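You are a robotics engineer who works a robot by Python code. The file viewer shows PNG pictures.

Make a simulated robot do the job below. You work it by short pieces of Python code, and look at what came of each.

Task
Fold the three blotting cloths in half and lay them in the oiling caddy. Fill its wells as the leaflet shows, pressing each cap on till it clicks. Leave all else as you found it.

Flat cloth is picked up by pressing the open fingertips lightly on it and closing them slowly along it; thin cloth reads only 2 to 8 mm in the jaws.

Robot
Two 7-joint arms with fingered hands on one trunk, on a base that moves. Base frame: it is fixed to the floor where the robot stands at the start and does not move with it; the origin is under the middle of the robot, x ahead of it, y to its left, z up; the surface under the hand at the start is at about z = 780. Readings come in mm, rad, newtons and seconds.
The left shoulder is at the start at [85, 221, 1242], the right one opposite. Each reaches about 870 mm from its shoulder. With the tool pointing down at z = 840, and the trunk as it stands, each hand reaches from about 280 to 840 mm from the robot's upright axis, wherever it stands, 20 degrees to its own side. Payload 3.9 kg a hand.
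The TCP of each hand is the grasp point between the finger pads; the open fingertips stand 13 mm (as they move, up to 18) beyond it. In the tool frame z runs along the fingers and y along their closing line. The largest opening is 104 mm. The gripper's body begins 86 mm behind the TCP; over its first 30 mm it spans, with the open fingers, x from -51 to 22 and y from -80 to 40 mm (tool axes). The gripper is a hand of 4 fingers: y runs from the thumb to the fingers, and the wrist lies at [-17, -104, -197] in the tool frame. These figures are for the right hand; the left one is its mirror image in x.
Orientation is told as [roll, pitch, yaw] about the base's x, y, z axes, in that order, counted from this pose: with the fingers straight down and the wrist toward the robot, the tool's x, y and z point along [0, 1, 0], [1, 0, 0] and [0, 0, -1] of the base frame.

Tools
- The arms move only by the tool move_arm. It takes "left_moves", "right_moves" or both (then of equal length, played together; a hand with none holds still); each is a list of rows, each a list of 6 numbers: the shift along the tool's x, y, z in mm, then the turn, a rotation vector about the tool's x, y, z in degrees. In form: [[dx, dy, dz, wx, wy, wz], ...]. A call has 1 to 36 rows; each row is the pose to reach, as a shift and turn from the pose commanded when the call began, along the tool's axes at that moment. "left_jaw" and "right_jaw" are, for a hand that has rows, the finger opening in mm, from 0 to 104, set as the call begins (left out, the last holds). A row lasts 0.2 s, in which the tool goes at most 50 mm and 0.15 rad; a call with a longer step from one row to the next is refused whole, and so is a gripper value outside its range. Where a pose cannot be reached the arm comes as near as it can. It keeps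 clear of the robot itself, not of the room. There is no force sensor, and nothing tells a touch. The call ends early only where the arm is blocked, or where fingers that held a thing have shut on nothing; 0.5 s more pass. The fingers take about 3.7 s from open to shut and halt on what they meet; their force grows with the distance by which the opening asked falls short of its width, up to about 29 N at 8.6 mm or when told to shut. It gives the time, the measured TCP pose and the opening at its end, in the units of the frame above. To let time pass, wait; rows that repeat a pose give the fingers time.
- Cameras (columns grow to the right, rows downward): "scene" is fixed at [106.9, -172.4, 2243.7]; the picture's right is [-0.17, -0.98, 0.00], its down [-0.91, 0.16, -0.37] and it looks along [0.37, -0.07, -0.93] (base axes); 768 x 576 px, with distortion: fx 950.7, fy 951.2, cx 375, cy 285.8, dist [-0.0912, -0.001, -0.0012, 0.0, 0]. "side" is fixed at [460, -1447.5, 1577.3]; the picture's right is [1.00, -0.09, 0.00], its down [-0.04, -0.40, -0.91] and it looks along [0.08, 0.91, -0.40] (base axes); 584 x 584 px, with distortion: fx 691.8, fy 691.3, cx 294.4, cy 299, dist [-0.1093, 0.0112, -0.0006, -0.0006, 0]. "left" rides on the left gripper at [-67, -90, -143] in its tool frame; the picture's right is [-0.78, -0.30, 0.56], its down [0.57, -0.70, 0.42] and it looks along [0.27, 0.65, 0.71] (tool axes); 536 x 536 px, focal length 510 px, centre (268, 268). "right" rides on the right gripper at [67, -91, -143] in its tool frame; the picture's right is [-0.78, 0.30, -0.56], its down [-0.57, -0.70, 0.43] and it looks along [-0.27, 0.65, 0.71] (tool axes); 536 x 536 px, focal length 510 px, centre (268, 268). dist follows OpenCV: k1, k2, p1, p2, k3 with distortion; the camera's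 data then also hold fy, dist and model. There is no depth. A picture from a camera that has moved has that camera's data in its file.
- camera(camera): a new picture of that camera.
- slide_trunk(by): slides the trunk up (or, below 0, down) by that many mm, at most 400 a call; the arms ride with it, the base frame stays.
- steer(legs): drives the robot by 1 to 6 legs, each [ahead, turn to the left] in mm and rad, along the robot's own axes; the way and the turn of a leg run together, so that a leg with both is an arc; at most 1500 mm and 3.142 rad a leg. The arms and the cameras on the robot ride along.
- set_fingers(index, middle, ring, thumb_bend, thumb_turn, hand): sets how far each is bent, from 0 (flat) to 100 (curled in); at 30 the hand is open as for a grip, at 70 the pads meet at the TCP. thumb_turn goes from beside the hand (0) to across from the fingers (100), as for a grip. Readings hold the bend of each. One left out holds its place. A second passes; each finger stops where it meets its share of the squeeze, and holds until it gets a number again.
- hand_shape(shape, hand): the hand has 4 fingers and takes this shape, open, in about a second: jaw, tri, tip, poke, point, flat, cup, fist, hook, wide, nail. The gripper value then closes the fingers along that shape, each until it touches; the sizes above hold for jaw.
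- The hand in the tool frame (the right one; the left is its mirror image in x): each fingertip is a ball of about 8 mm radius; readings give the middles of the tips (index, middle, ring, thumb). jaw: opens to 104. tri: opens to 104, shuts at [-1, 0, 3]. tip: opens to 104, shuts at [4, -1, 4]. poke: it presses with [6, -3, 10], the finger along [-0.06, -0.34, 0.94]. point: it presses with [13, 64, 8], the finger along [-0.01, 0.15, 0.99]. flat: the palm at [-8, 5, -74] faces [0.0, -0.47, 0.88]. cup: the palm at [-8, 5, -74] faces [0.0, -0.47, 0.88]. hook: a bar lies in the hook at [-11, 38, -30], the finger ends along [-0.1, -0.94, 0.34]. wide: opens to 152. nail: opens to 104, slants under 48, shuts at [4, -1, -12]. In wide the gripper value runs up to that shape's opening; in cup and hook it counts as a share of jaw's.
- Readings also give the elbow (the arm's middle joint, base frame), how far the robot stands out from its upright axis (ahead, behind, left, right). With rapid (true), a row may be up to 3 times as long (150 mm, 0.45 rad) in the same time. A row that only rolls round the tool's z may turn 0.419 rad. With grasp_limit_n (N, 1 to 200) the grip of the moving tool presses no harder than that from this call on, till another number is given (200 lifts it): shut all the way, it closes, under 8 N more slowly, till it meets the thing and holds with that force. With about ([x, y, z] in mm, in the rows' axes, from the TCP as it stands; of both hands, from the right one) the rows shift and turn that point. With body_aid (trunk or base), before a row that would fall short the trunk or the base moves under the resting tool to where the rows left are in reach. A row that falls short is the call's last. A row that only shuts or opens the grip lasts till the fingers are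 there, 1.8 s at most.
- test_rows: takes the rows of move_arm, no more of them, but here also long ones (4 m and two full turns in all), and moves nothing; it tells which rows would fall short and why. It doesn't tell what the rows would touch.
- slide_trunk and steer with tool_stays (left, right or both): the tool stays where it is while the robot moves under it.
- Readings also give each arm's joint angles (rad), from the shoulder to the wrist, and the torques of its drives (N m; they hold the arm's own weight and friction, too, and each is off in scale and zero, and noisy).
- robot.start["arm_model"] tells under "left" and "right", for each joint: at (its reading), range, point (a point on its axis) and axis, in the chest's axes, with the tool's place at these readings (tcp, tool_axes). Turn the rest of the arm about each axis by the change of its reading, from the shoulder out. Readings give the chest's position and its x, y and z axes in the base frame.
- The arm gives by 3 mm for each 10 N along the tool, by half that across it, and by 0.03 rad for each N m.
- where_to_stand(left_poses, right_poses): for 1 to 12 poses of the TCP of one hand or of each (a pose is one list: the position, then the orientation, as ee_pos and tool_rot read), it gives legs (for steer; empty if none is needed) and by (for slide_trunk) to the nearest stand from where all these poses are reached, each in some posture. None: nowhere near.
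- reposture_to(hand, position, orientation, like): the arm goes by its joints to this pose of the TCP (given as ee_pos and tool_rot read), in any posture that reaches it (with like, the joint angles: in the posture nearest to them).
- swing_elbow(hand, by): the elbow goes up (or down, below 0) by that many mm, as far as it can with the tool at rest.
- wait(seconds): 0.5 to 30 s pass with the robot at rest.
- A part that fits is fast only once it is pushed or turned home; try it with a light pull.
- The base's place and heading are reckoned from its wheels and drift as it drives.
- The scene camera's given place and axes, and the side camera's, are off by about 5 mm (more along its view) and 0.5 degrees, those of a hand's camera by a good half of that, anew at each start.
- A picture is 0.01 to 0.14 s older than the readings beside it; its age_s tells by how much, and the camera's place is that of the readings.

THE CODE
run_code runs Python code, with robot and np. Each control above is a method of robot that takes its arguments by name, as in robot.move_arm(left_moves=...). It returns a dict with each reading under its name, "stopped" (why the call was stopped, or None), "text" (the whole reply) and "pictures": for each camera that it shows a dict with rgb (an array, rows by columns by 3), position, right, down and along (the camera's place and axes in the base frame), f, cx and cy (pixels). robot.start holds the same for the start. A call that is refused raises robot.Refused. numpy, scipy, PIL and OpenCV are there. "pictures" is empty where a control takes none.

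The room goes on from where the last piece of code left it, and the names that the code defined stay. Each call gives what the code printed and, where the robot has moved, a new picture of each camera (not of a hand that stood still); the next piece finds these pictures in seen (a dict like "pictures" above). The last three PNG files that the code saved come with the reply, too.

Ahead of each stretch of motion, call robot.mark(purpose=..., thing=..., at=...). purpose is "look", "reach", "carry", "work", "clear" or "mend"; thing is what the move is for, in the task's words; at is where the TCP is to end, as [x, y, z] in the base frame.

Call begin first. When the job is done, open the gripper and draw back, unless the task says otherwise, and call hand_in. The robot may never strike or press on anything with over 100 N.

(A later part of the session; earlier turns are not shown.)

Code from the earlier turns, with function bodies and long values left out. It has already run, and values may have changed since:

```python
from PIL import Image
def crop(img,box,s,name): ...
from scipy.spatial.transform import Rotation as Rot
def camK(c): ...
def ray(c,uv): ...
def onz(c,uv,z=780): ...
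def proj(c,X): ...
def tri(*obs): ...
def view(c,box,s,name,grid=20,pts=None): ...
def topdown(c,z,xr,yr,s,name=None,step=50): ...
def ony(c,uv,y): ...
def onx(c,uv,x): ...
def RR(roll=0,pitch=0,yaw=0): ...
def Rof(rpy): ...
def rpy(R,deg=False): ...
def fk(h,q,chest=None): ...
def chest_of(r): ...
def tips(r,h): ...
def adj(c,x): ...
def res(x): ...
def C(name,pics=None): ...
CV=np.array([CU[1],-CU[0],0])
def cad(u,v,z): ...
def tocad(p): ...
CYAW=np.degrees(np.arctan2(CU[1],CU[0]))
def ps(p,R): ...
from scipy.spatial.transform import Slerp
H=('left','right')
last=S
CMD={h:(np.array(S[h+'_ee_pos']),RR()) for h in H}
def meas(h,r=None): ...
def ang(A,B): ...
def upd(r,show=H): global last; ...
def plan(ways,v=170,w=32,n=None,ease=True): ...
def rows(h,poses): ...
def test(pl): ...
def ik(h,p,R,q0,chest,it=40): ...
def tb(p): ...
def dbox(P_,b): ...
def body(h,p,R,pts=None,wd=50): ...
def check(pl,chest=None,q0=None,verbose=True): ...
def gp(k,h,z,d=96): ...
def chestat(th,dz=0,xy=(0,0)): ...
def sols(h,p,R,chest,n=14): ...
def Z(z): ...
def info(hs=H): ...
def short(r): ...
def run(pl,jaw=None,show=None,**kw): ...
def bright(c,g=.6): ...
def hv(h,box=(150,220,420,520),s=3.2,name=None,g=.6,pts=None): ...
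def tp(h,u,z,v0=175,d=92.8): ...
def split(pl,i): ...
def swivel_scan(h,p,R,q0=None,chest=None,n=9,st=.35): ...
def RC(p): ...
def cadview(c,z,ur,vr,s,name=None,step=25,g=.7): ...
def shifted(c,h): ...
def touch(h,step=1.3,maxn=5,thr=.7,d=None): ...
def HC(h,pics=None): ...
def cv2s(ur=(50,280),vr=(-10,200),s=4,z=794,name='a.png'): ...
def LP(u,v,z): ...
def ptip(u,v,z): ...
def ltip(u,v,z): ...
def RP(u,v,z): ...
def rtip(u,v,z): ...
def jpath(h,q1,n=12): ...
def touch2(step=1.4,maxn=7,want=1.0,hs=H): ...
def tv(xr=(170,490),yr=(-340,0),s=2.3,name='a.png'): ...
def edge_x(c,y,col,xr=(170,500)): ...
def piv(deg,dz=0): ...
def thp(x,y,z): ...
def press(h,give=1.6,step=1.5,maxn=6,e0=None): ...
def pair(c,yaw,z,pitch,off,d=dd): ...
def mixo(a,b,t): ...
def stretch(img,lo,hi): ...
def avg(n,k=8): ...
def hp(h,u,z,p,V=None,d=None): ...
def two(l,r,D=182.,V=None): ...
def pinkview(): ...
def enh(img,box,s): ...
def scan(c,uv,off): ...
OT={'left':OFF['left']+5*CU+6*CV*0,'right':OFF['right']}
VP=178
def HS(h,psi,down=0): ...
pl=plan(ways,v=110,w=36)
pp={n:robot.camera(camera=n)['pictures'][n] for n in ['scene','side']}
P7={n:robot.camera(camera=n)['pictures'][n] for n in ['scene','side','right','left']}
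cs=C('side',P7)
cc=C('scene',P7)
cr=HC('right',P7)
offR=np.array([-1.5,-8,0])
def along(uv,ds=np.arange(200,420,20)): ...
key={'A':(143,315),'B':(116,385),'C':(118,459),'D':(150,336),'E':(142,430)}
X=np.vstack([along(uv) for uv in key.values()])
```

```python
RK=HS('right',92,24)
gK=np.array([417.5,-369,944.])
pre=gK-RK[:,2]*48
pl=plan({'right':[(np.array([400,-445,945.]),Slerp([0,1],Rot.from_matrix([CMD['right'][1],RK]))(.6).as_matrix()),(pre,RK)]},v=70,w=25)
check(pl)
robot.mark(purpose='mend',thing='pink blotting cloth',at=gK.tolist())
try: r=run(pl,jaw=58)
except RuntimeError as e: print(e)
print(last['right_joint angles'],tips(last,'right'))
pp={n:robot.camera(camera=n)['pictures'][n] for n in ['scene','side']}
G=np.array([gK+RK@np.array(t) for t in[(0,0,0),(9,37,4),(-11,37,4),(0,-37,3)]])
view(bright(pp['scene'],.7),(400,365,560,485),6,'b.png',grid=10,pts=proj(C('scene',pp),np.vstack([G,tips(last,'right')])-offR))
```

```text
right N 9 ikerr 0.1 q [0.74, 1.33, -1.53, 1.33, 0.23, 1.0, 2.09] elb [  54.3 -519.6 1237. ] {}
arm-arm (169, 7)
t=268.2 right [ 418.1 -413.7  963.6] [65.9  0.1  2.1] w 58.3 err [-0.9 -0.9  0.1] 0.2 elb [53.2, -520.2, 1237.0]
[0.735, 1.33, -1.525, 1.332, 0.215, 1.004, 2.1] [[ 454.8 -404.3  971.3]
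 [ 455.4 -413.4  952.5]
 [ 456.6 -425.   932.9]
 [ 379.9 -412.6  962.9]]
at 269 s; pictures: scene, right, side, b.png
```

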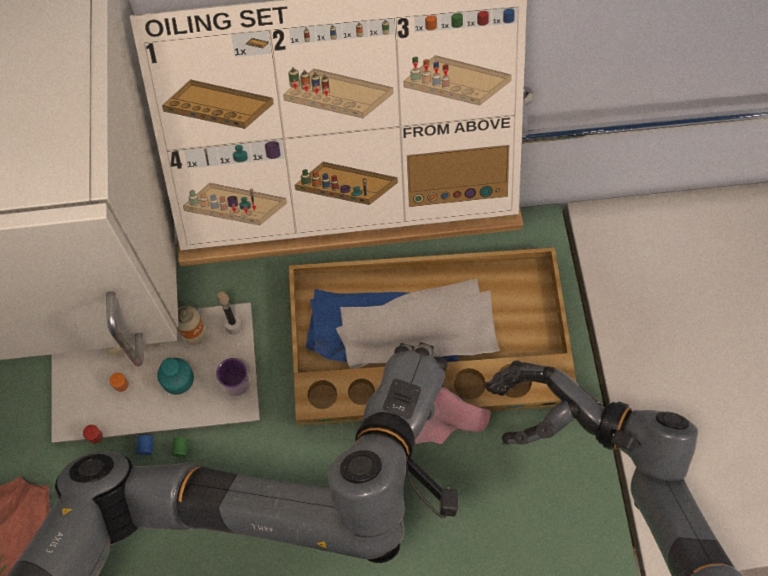

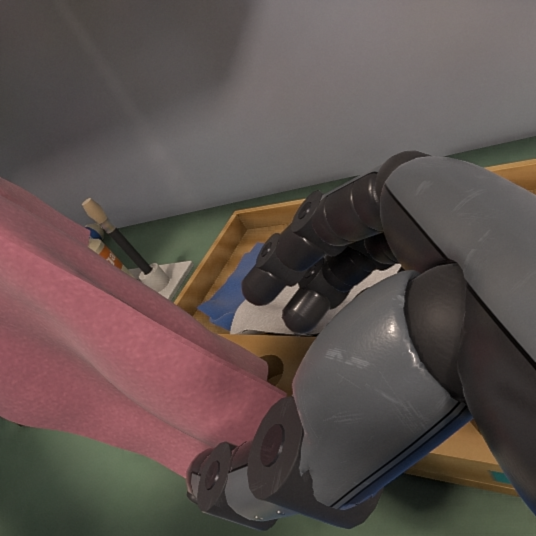

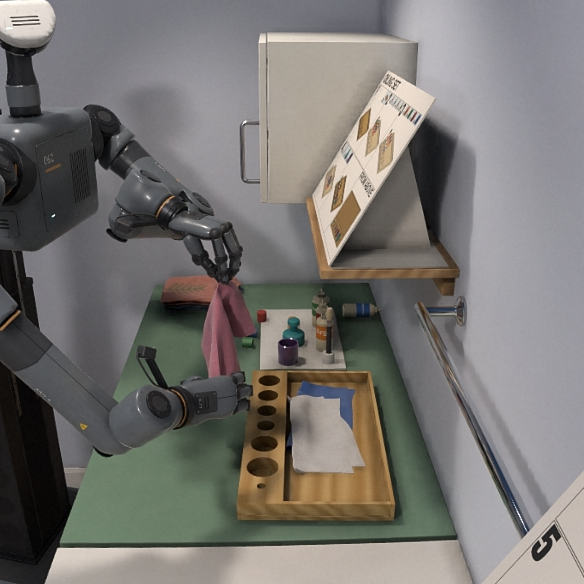

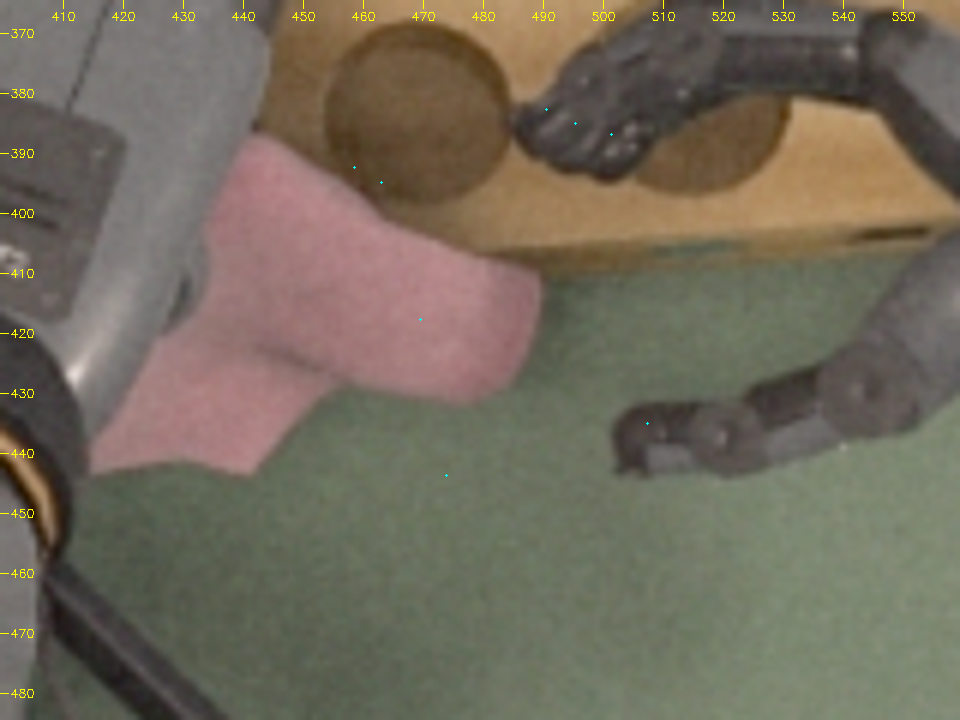

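```python
g=gK+RK[:,1]*2+RK[:,2]*1
try: r=run(plan({'right':[(g,RK)]},v=60))
except RuntimeError as e: print(e)
pp={n:robot.camera(camera=n)['pictures'][n] for n in ['scene','right']}
view(bright(pp['scene'],.7),(400,365,560,485),6,'a.png',grid=10)
try: r=run({'right':[CMD['right']]*3},jaw=0)
except RuntimeError as e: print(e)
info()
pp={n:robot.camera(camera=n)['pictures'][n] for n in ['scene','right']}
view(bright(pp['scene'],.7),(400,365,560,485),6,'b.png',grid=10)
```

```text
t=270.9 right [ 418.4 -368.3  943. ] [66.   0.1  2.1] w 58.3 err [-1.1 -0.3 -0.6] 0.17 elb [50.8, -518.1, 1226.0]
t=275.2 right [ 418.4 -368.5  943.4] [65.9  0.1  2.1] w 0.0 err [-1.1 -0.5 -0.2] 0.2 elb [50.8, -518.1, 1226.0]
left [[-7.2, 1.9, 4.1], [11.0, 2.4, 1.8], [28.7, -0.5, 0.0], [-0.6, -8.4, 2.7]] [71.0, 72.0, 72.0, 70.0, 100.0] tq [13.02, -3.19, 6.8, 6.05, -1.47, 0.41, 0.03]
right [[6.8, 4.2, 4.9], [-11.0, 3.3, 3.3], [-28.6, 0.5, 0.9], [-0.8, -9.6, 2.7]] [70.0, 71.0, 72.0, 70.0, 100.0] tq [16.92, 9.51, 7.73, -0.53, 0.42, 0.49, 0.06]
at 276 s; pictures: scene, right, side, a.png, b.png
```

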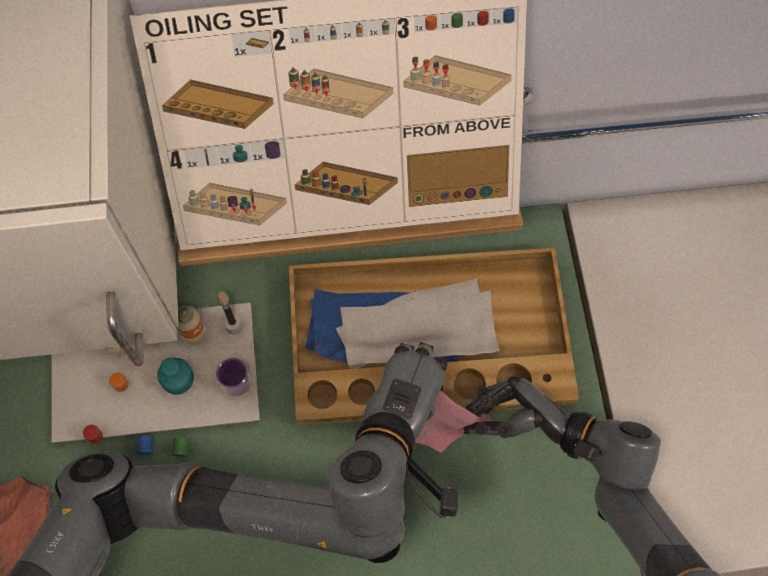

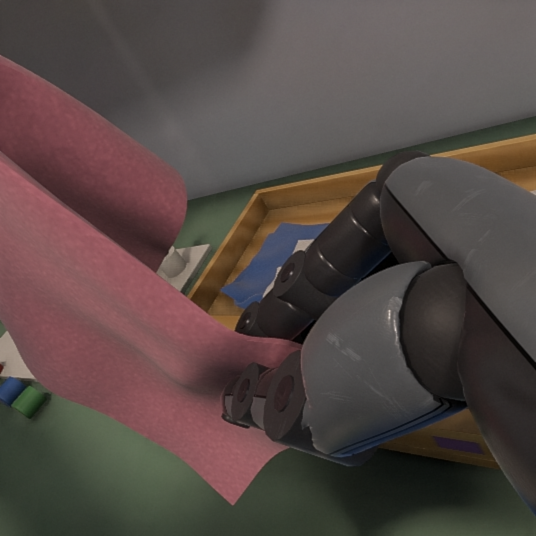

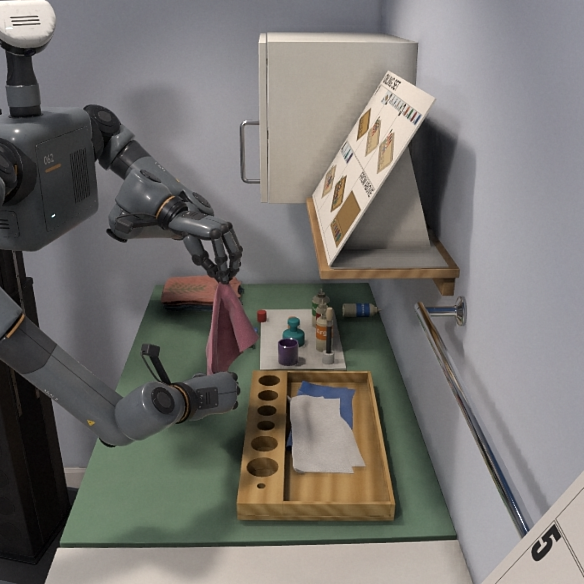

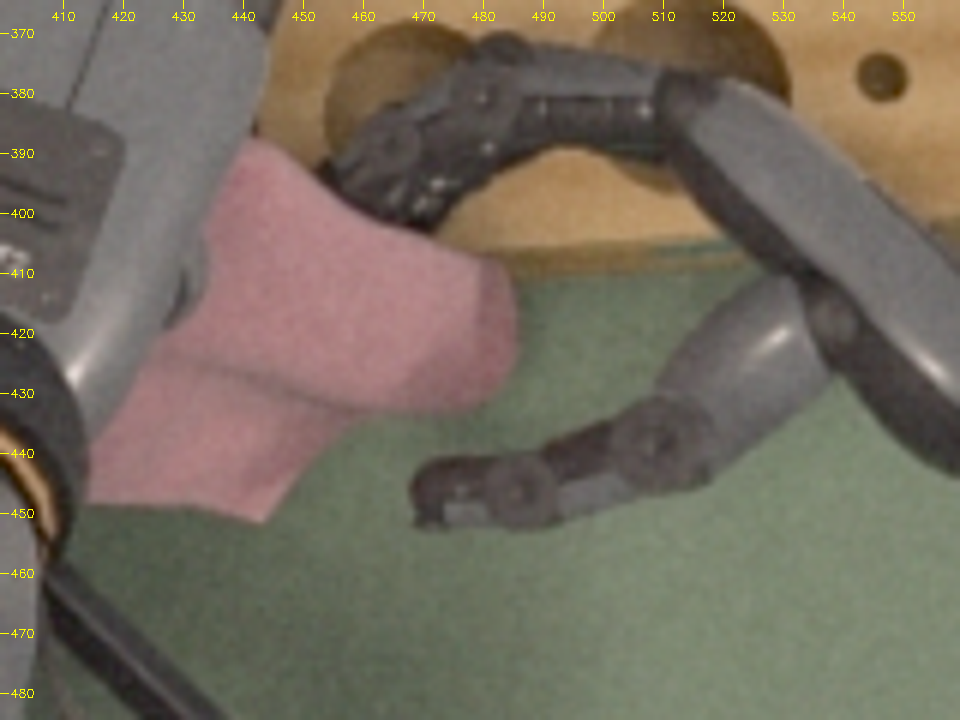

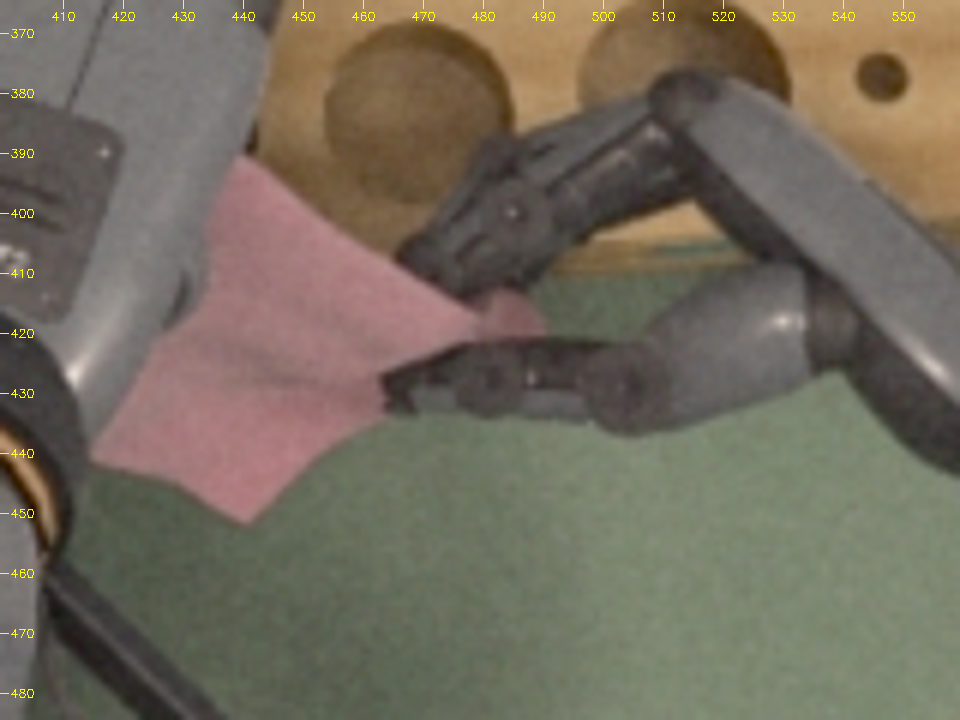

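```python
pL0=CMD['left'][0]-np.array([-4,-7,0]);pR0_=CMD['right'][0]-offR
D0=np.linalg.norm(pL0-pR0_);print(D0)
cE=cad(-45,VP,985);fin=pair(cE,CYAW,985,18,OT,91)
v0=(pL0-pR0_)/D0;v1=-CV;cS=(pL0+pR0_)/2
sL=Slerp([0,1],Rot.from_matrix([CMD['left'][1],fin['left'][1]]));sR=Slerp([0,1],Rot.from_matrix([CMD['right'][1],fin['right'][1]]))
ax=np.cross(v0,v1);an=np.arcsin(np.linalg.norm(ax));ax/=np.linalg.norm(ax)
ways={'left':[],'right':[]}
for t in(.2,.4,.6,.8,1):
    v=Rot.from_rotvec(ax*an*t).apply(v0);c=cS+(cE-cS)*t+Z(8*np.sin(np.pi*t));d=(D0+(182-D0)*min(1,t*2.5))/2
    ways['left'].append((c+v*d+np.array([-4,-7,0])*(1-t)+OT['left']*t,sL(t).as_matrix()))
    ways['right'].append((c-v*d+offR*(1-t)+OT['right']*t,sR(t).as_matrix()))
pl=plan(ways,v=70,w=28);check(pl);test(pl)
try: r=run(pl)
except RuntimeError as e: print(e)
info();print(last['right_joint angles'])
pp={n:robot.camera(camera=n)['pictures'][n] for n in ['scene','side']}
view(bright(pp['side'],.8),(160,280,320,440),6,'b.png')
```

```text
184.92368370891782
left N 15 ikerr 0.2 q [0.59, 0.24, -1.27, 1.88, -0.35, -1.81, 1.52] elb [ 309.4  163.9 1052.4] {}
right N 15 ikerr 0.2 q [0.23, 1.56, -0.89, 2.26, -0.11, -0.58, 1.58] elb [ -35.  -522.1 1265.5] {}
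arm-arm (5, 14)
test 15 every row is in reach
left fingertips at the last pose, as now bent (base frame): [[434.0, -208.0, 981.0], [435.0, -190.0, 983.0], [434.0, -172.0, 984.0], [425.0, -200.0, 979.0]]
right fingertips at the last pose, as now bent (base frame): [[424.0, -377.0, 982.0], [421.0, -395.0, 982.0], [417.0, -413.0, 984.0], [411.0, -384.0, 979.0]]
t=282.6 left [ 431.3 -200.9  984.2] [ -0.1 -18.   -5.3] w 0.0 err [-0.7 -0.4 -0.8] 0.12 elb [309.0, 164.2, 1051.9]
t=282.6 right [ 418.5 -383.1  984.8] [  0.  -18.3  -5.2] w 0.0 err [-0.5  0.2 -0.2] 0.31 elb [-36.9, -521.0, 1263.0]
left [[-7.2, 1.9, 4.1], [11.0, 2.4, 1.8], [28.7, -0.5, 0.0], [-0.6, -8.4, 2.7]] [71.0, 72.0, 72.0, 70.0, 100.0] tq [10.03, -3.47, 4.92, 6.34, -1.33, -0.46, -0.11]
right [[7.4, 3.6, 4.7], [-11.0, 3.3, 3.3], [-28.6, 0.5, 0.9], [-1.1, -8.8, 3.3]] [69.0, 71.0, 71.0, 70.0, 100.0] tq [11.35, 8.68, 8.1, 1.23, -0.5, -0.29, 0.01]
[0.204, 1.55, -0.874, 2.255, -0.124, -0.581, 1.576]
at 283 s; pictures: scene, right, left, side, b.png
```

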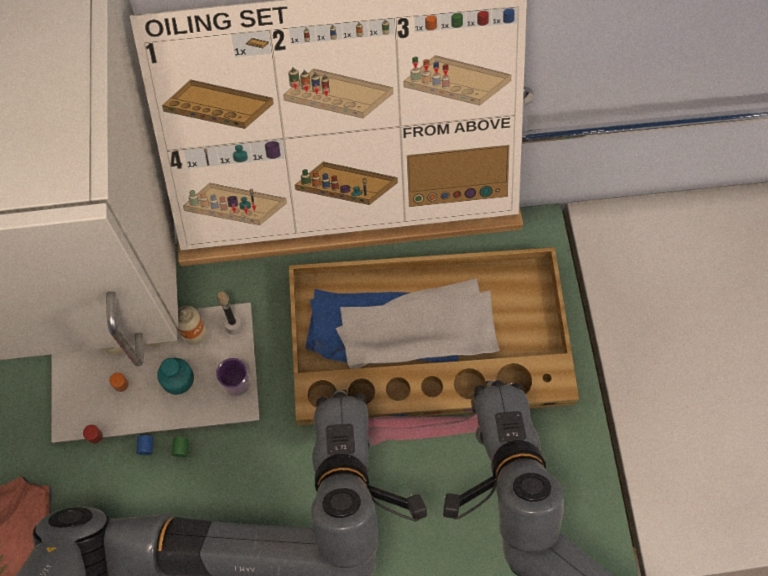

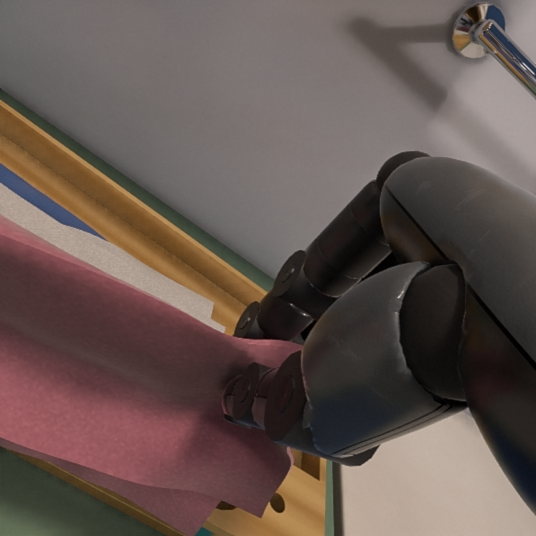

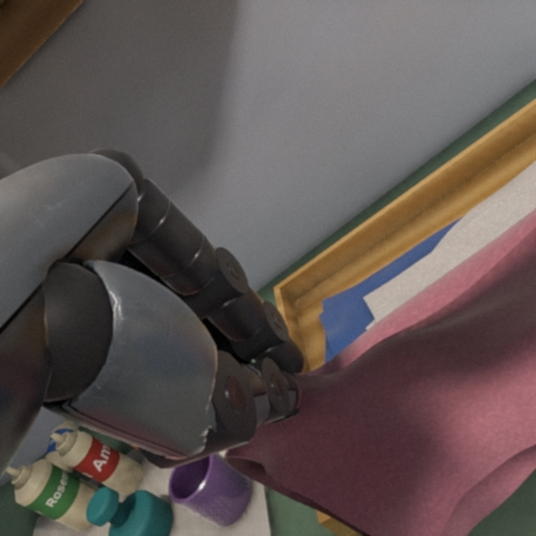

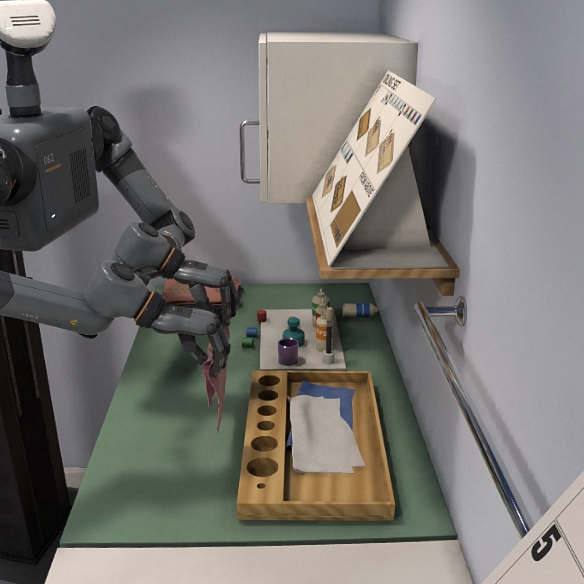

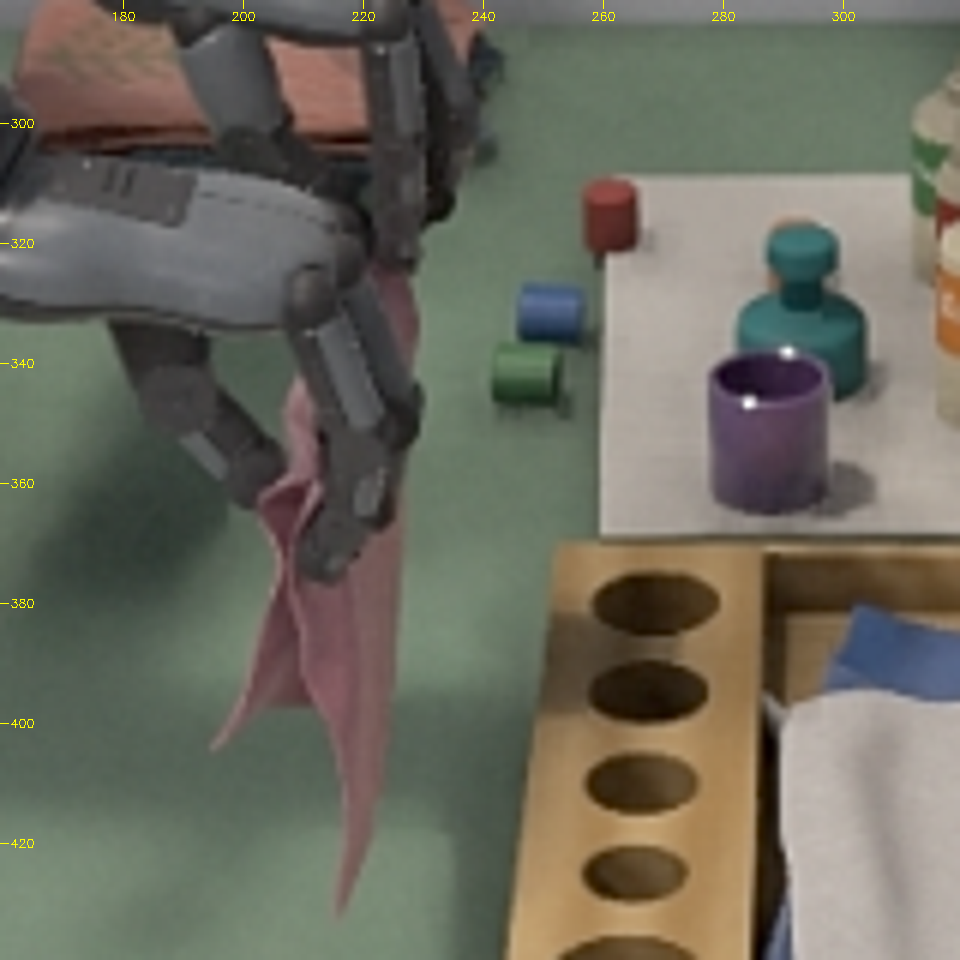

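```python
r=upd(robot.swing_elbow(hand='right',by=-140))
print(last['right_joint angles'])
pp={n:robot.camera(camera=n)['pictures'][n] for n in ['scene','side','right','left']}
view(bright(pp['side'],.8),(170,340,260,445),9,'b.png',grid=10)
view(bright(pp['right'],.6),(0,380,320,536),3.5,'a.png',grid=20)
view(bright(pp['left'],.6),(216,380,536,536),3.5,'c.png',grid=20)
P8=pp
cs=C('side',pp)
for uv in[(216,432),(195,404),(207,397)]: print([np.round(ony(cs,uv,y)).tolist() for y in(-375,-395,-410)])
```

```text
t=287.5 left [ 431.1 -201.   984.4] [ -0.1 -18.   -5.4] w 0.0 err [-0.9 -0.5 -0.6] 0.13 elb [309.1, 163.1, 1052.0]
t=287.5 right [ 417.6 -383.3  984.8] [  0.2 -17.9  -5.2] w 0.0 err [-1.4 -0.  -0.2] 0.31 elb [-84.0, -459.0, 1124.2]
[-0.183, 1.016, -0.346, 2.292, 0.216, -0.777, 0.771]
[[416.0, -375.0, 835.0], [417.0, -395.0, 849.0], [417.0, -410.0, 859.0]]
[[381.0, -375.0, 898.0], [382.0, -395.0, 911.0], [383.0, -410.0, 920.0]]
[[403.0, -375.0, 912.0], [404.0, -395.0, 924.0], [405.0, -410.0, 933.0]]
at 289 s; pictures: scene, side, b.png, a.png, c.png
```

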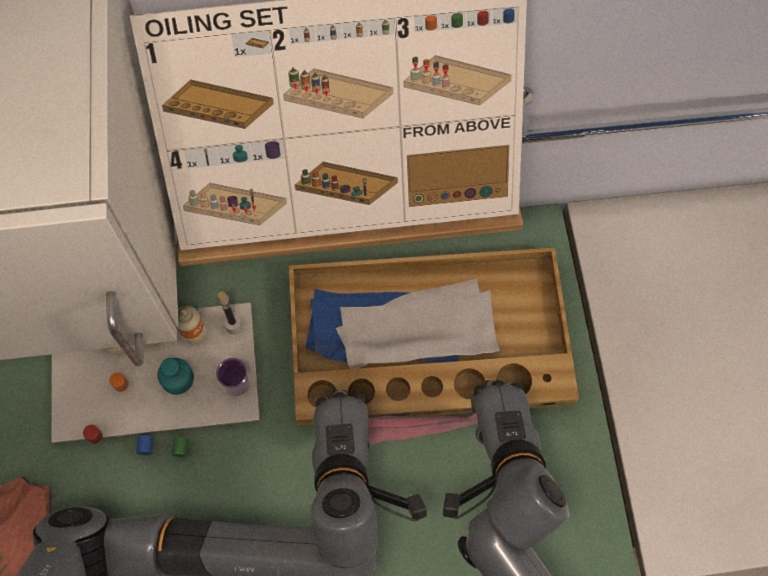

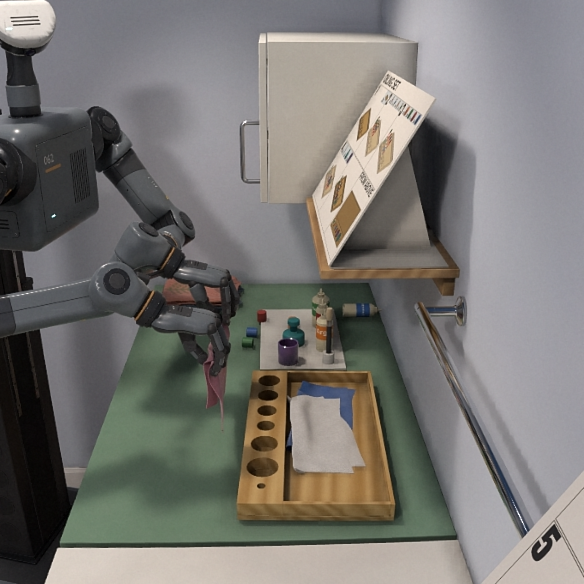

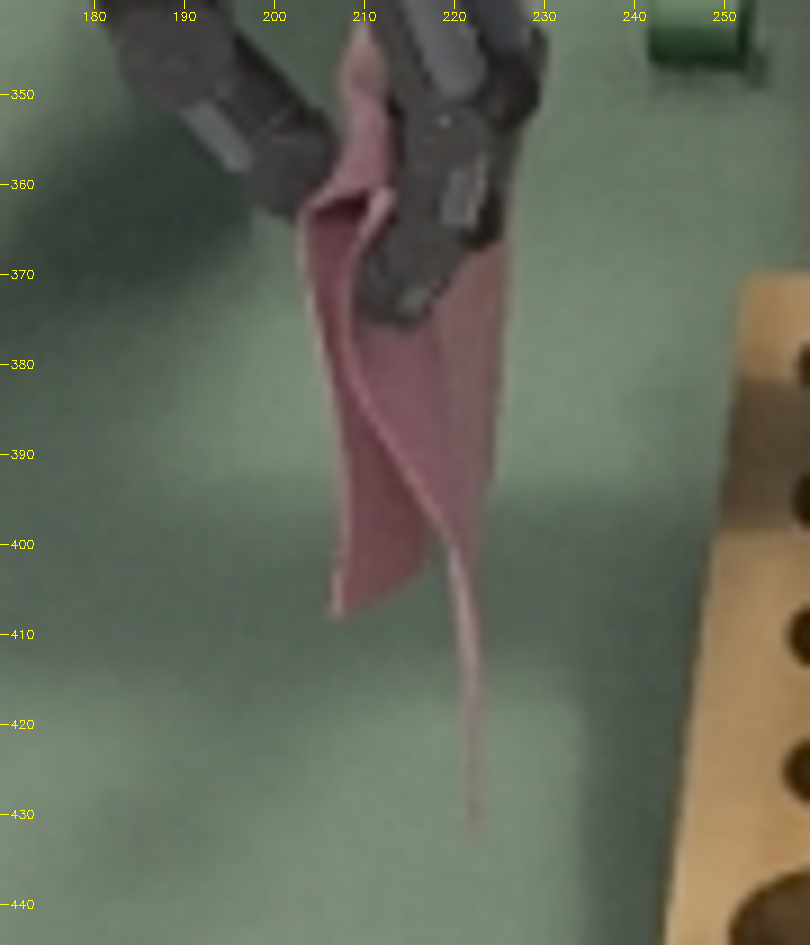

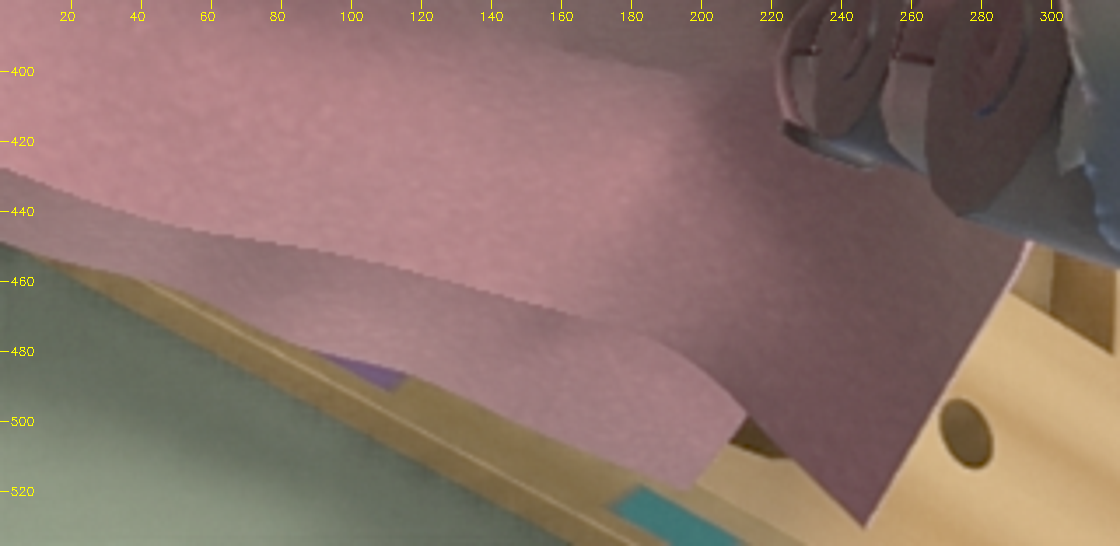

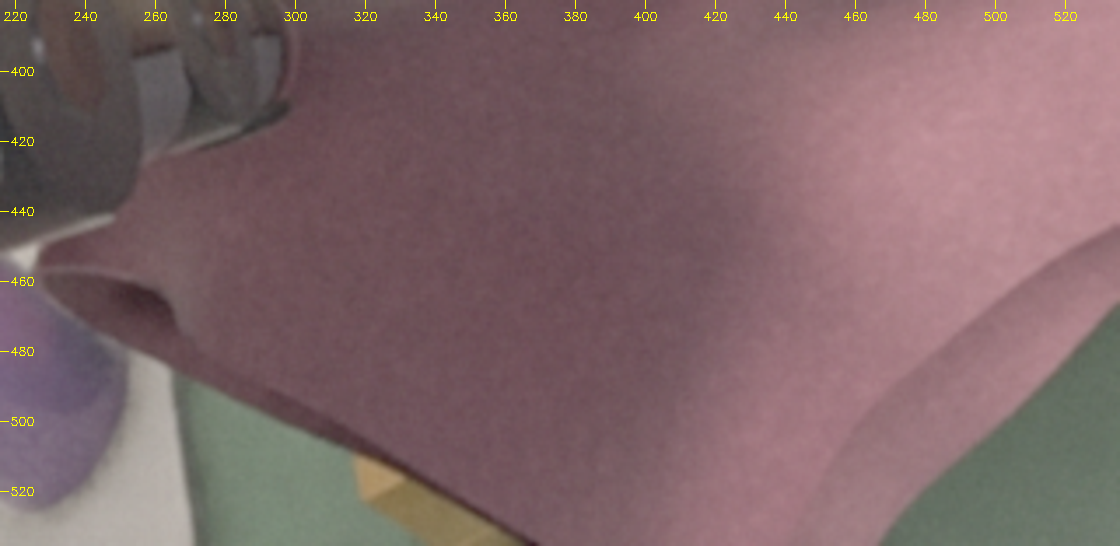

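```python
def shiftc(c,o):
    c=dict(c);c['position']=np.array(c['position'])-o;return c
crs=shiftc(HC('right',P8),OT['right']);cs=C('side',P8)
for a,b in[((247,530),(207,408)),((197,519),(223,434))]:
    X=tri((crs,a),(cs,b));X=X[0] if isinstance(X,tuple) else X
    print(X,tocad(X)-tocad(CMD['right'][0]-OT['right']))
def twoP(l,r,D=182.):
    d=np.sqrt(D**2-(l[0]-r[0])**2-(l[1]-r[1])**2)/2
    return {'left':(cad(l[0],VP-d,l[1])+OT['left'],RC(l[2])),'right':(cad(r[0],VP+d,r[1])+OT['right'],RC(r[2]))}
WA=[twoP(l,r) for l,r in[((40,982,20),(40,975,20)),((92,970,22),(90,960,22)),((103,950,22),(99,938,22)),((130,932,22),(130,914,22)),((127,922,22),(126,893,22))]]
WB=[twoP(l,r) for l,r in[((124,909,22),(122,879,22)),((142,886,23),(138,862,23)),((168,858,24),(156,844,24)),((192,833,25),(172,829,25)),((204,822,25),(180,823,25))]]
pl=plan({h:[w[h] for w in WA+WB] for h in H});check(pl)
robot.mark(purpose='carry',thing='pink blotting cloth',at=WB[-1]['right'][0].tolist())
try:
    r=run(plan({h:[w[h] for w in WA[:2]] for h in H},v=70))
    r=run(plan({h:[w[h] for w in WA[2:]] for h in H},v=36))
except RuntimeError as e: print(e)
pp={n:robot.camera(camera=n)['pictures'][n] for n in ['scene','side']}
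view(bright(pp['side'],.8),(255,350,385,480),7.5,'b.png')
view(bright(pp['scene'],.8),(280,230,580,420),3.5,'a.png')
```

```text
[ 403.6 -424.   919.3] [-13.1  46.1 -65.7]
[ 429.7 -429.   867.5] [  13.3   48.7 -117.5]
left N 13 ikerr 0.2 q [0.87, 0.0, -1.33, 0.56, -0.33, -0.87, 1.92] elb [ 329.4   70.8 1098.8] {'caddy': (37, 12)}
right N 13 ikerr 0.0 q [0.46, 0.37, -0.55, 0.99, -0.04, -0.22, 0.68] elb [ 134.2 -353.5 1051.9] {'caddy': (38, 12)}
arm-arm (5, 0)
t=292.7 left [ 567.3 -214.2  969.4] [  0.1 -21.8  -5.3] w 0.0 err [-1.1 -0.7 -0.6] 0.24 elb [345.0, 159.1, 1082.1]
t=292.7 right [ 552.7 -395.7  959.8] [ -0.1 -21.9  -5.5] w 0.0 err [-0.7  0.  -0.2] 0.24 elb [35.9, -439.1, 1081.9]
t=296.0 left [ 602.5 -218.1  921.1] [  0.1 -21.8  -5.3] w 0.0 err [-0.6 -0.4 -0.9] 0.24 elb [346.0, 148.1, 1085.0]
t=296.0 right [ 589.3 -398.4  892.9] [ -0.1 -21.9  -5.6] w 0.0 err [-0.1 -0.3 -0.1] 0.34 elb [71.0, -408.0, 1061.0]
at 297 s; pictures: scene, right, left, side, b.png, a.png
```

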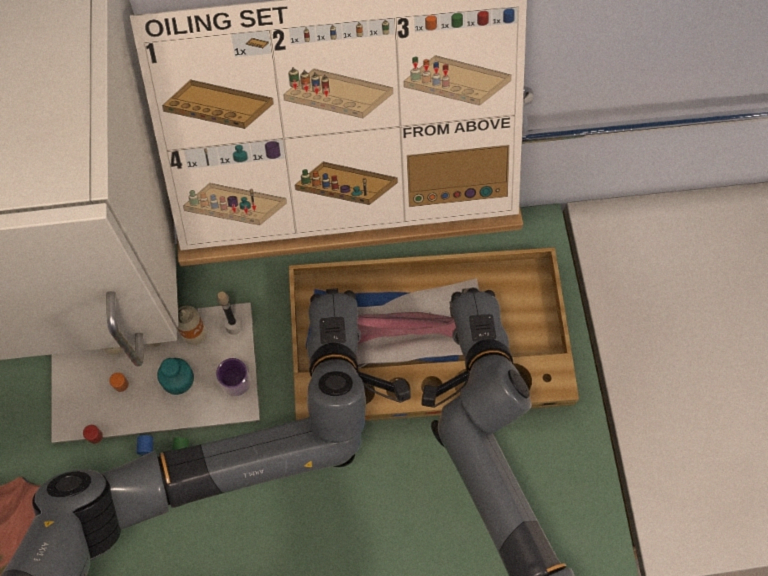

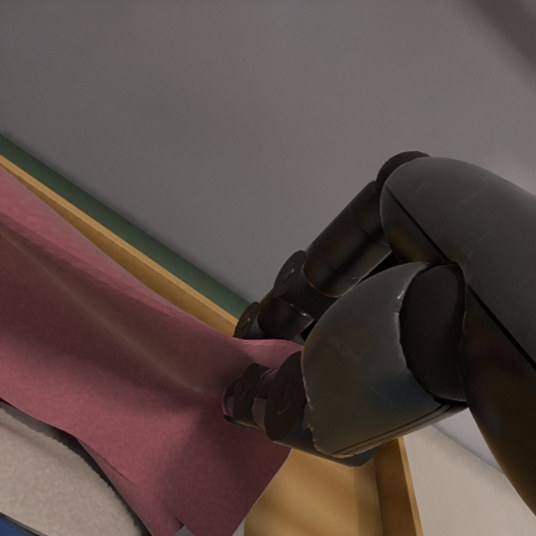

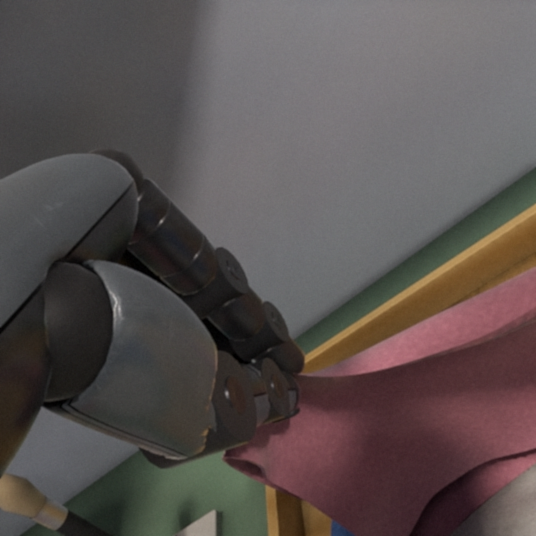

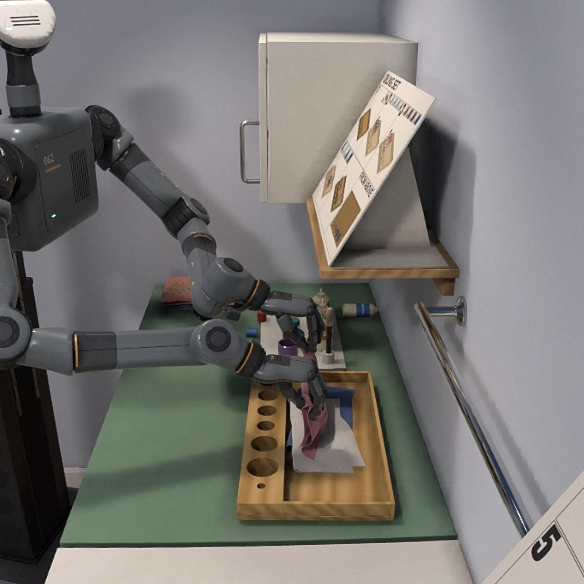

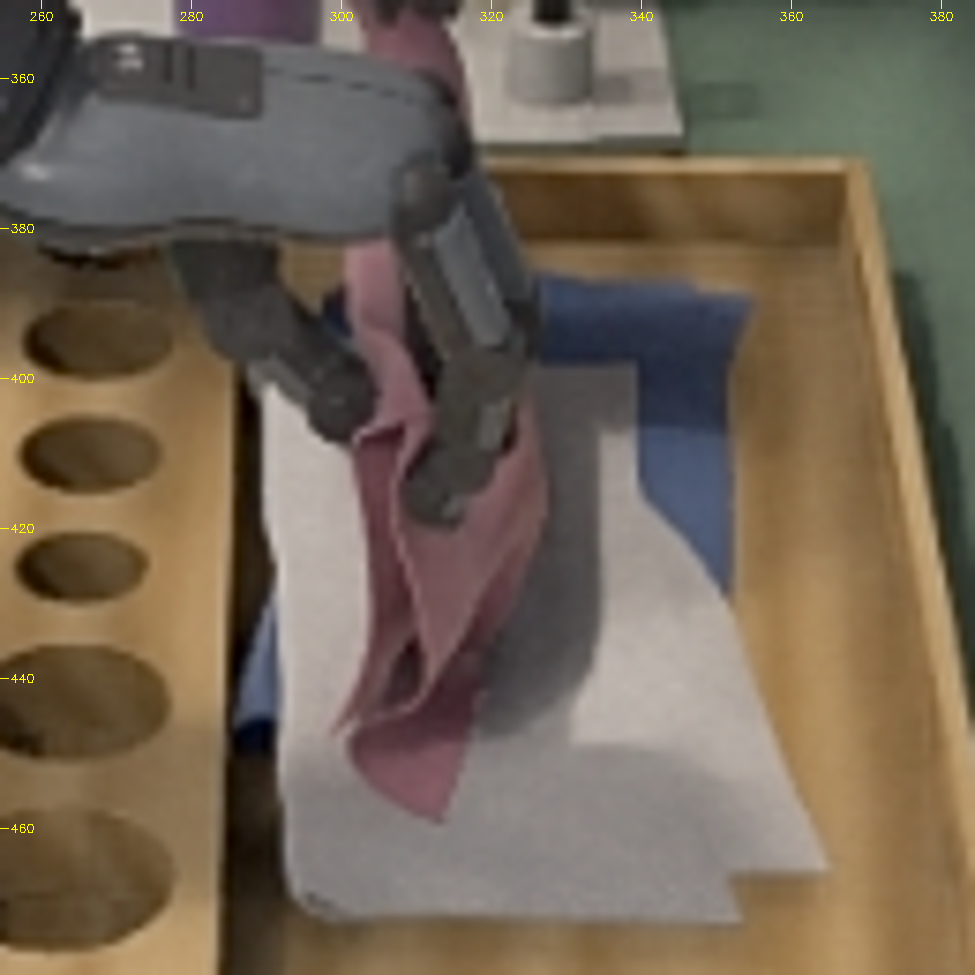

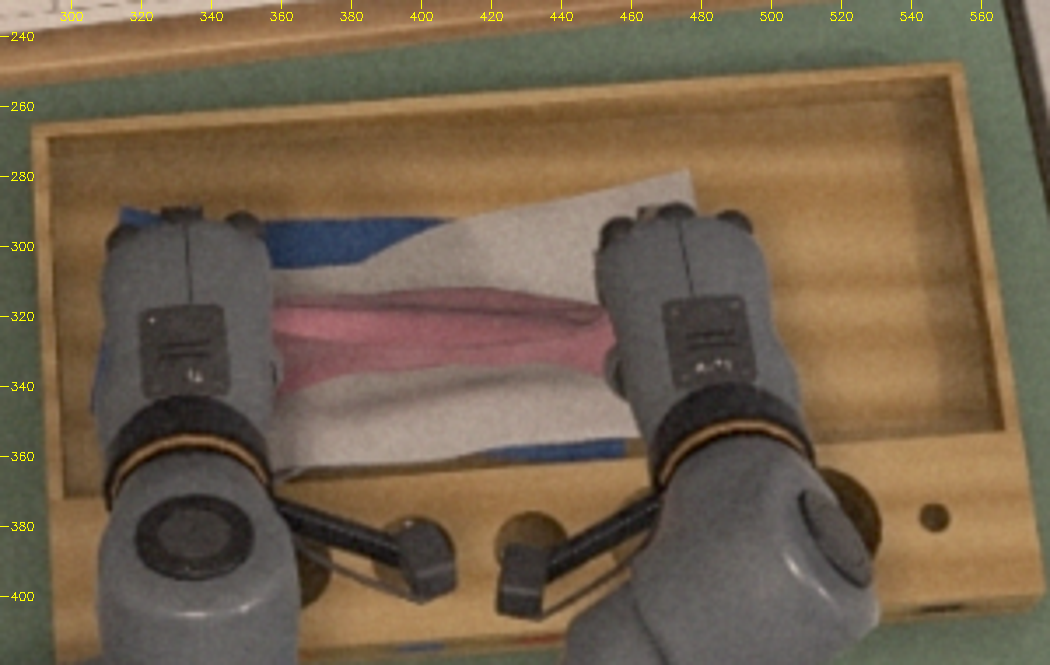

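```python
WA=[twoP(l,r) for l,r in[((120,948,22),(120,922,22)),((90,968,22),(86,946,22)),((62,967,22),(54,942,22)),((80,950,22),(74,925,22)),((108,940,22),(104,913,22)),((136,933,22),(136,906,22)),((130,920,22),(128,889,22))]]
pl=plan({h:[w[h] for w in WA] for h in H},v=48)
try: r=run(pl)
except RuntimeError as e: print(e)
pp={n:robot.camera(camera=n)['pictures'][n] for n in ['scene','side']}
view(bright(pp['side'],.8),(255,350,385,480),7.5,'b.png')
view(bright(pp['scene'],.8),(280,230,580,420),3.5,'a.png')
```

```text
t=304.5 left [ 605.1 -218.7  918.7] [  0.1 -21.9  -5.3] w 0.0 err [-1.  -0.5 -1.3] 0.18 elb [344.0, 146.1, 1084.0]
t=304.5 right [ 591.5 -398.3  889.3] [ -0.1 -22.   -5.5] w 0.0 err [ 0.1 -0.2  0.3] 0.21 elb [73.0, -406.0, 1060.0]
at 305 s; pictures: scene, right, side, b.png, a.png
```

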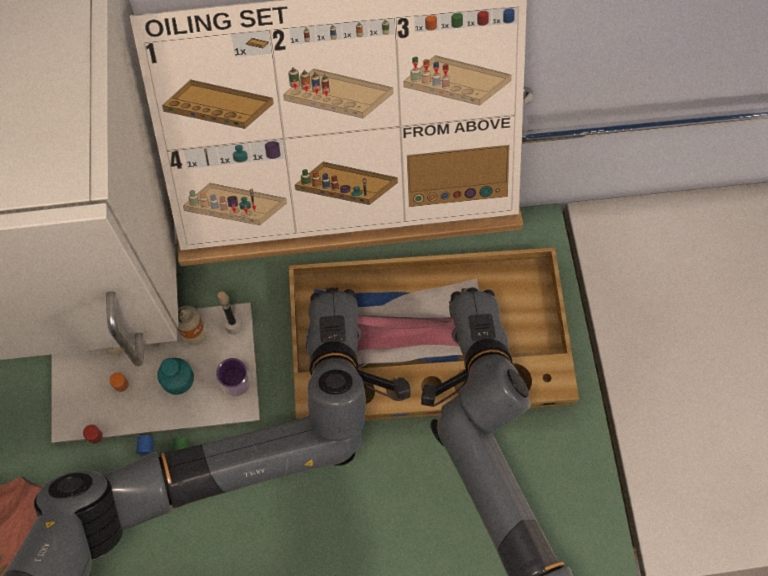

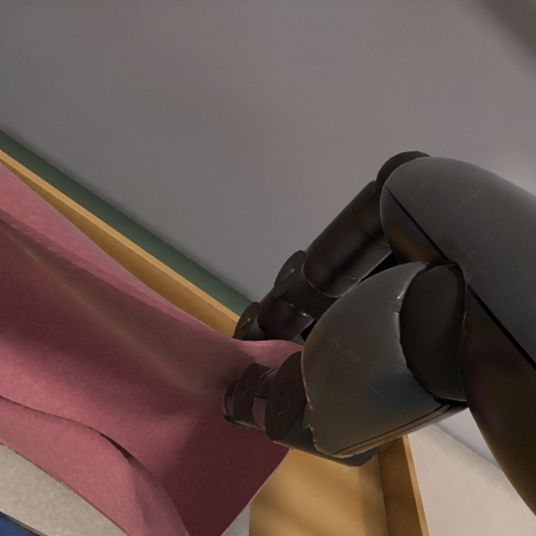

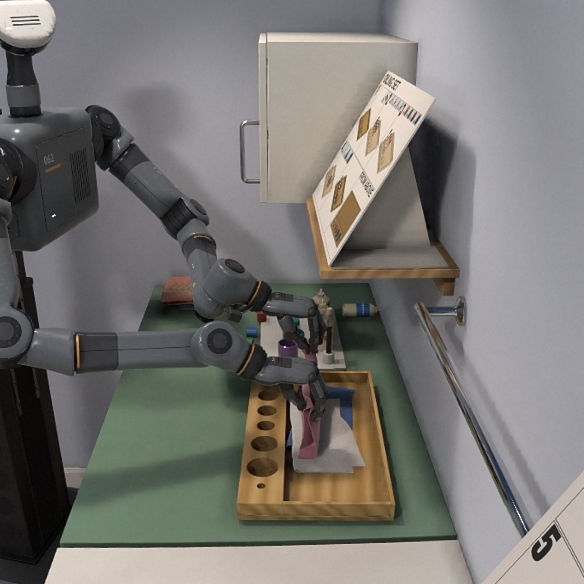

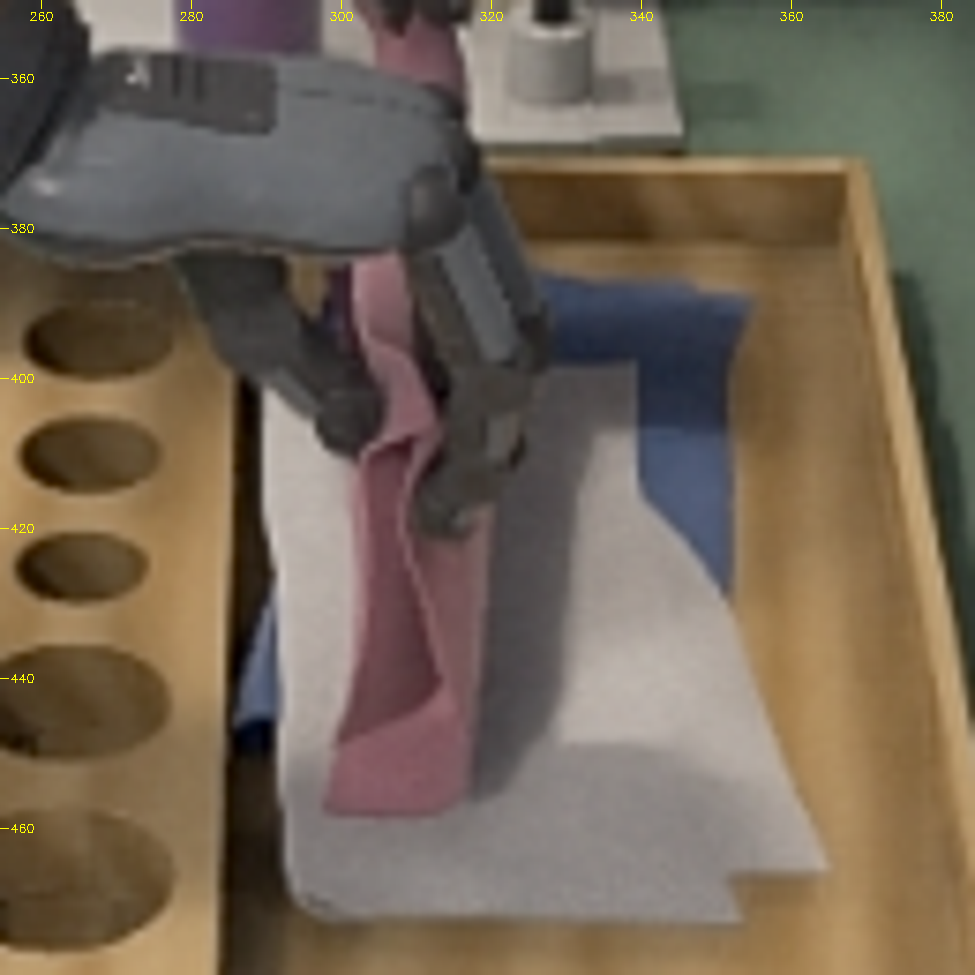

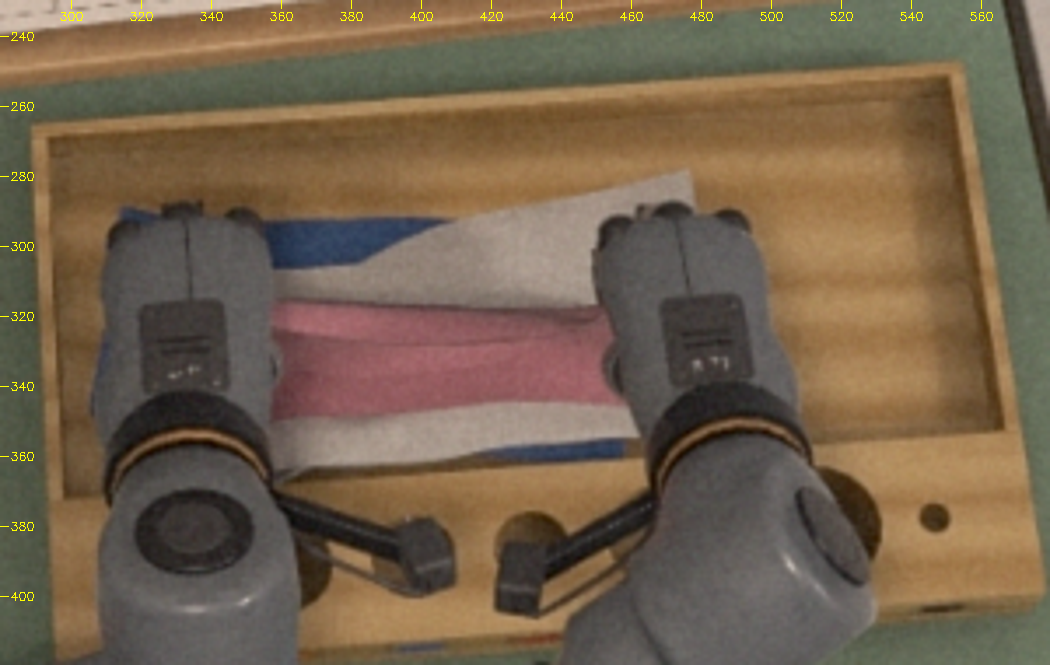

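```python
WB=[twoP(l,r) for l,r in[((122,906,22),(122,873,22)),((140,884,23),(135,859,23)),((166,858,24),(152,843,24)),((190,834,25),(167,829,25)),((202,823,25),(175,823,25))]]
pl=plan({h:[w[h] for w in WB] for h in H},v=42)
try: r=run(pl)
except RuntimeError as e: print(e)
pp={n:robot.camera(camera=n)['pictures'][n] for n in ['scene','side']}
view(bright(pp['side'],.8),(265,360,385,480),8,'b.png')
a=cadview(C('scene',pp),805,(50,280),(10,370),3);b=cadview(C('side',pp),805,(50,280),(10,370),3)
Image.fromarray(np.vstack([a,b])).save('a.png')
```

```text
t=308.7 left [ 676.8 -226.7  823. ] [ -0.1 -24.9  -5.3] w 0.0 err [-1.  -2.1  0. ] 0.13 elb [328.1, 71.1, 1097.0]
t=308.7 right [ 638.7 -401.9  823.5] [  0.1 -25.1  -5.3] w 0.0 err [0.6 0.9 0.5] 0.19 elb [128.0, -353.1, 1048.0]
at 309 s; pictures: scene, right, left, side, b.png, a.png
```

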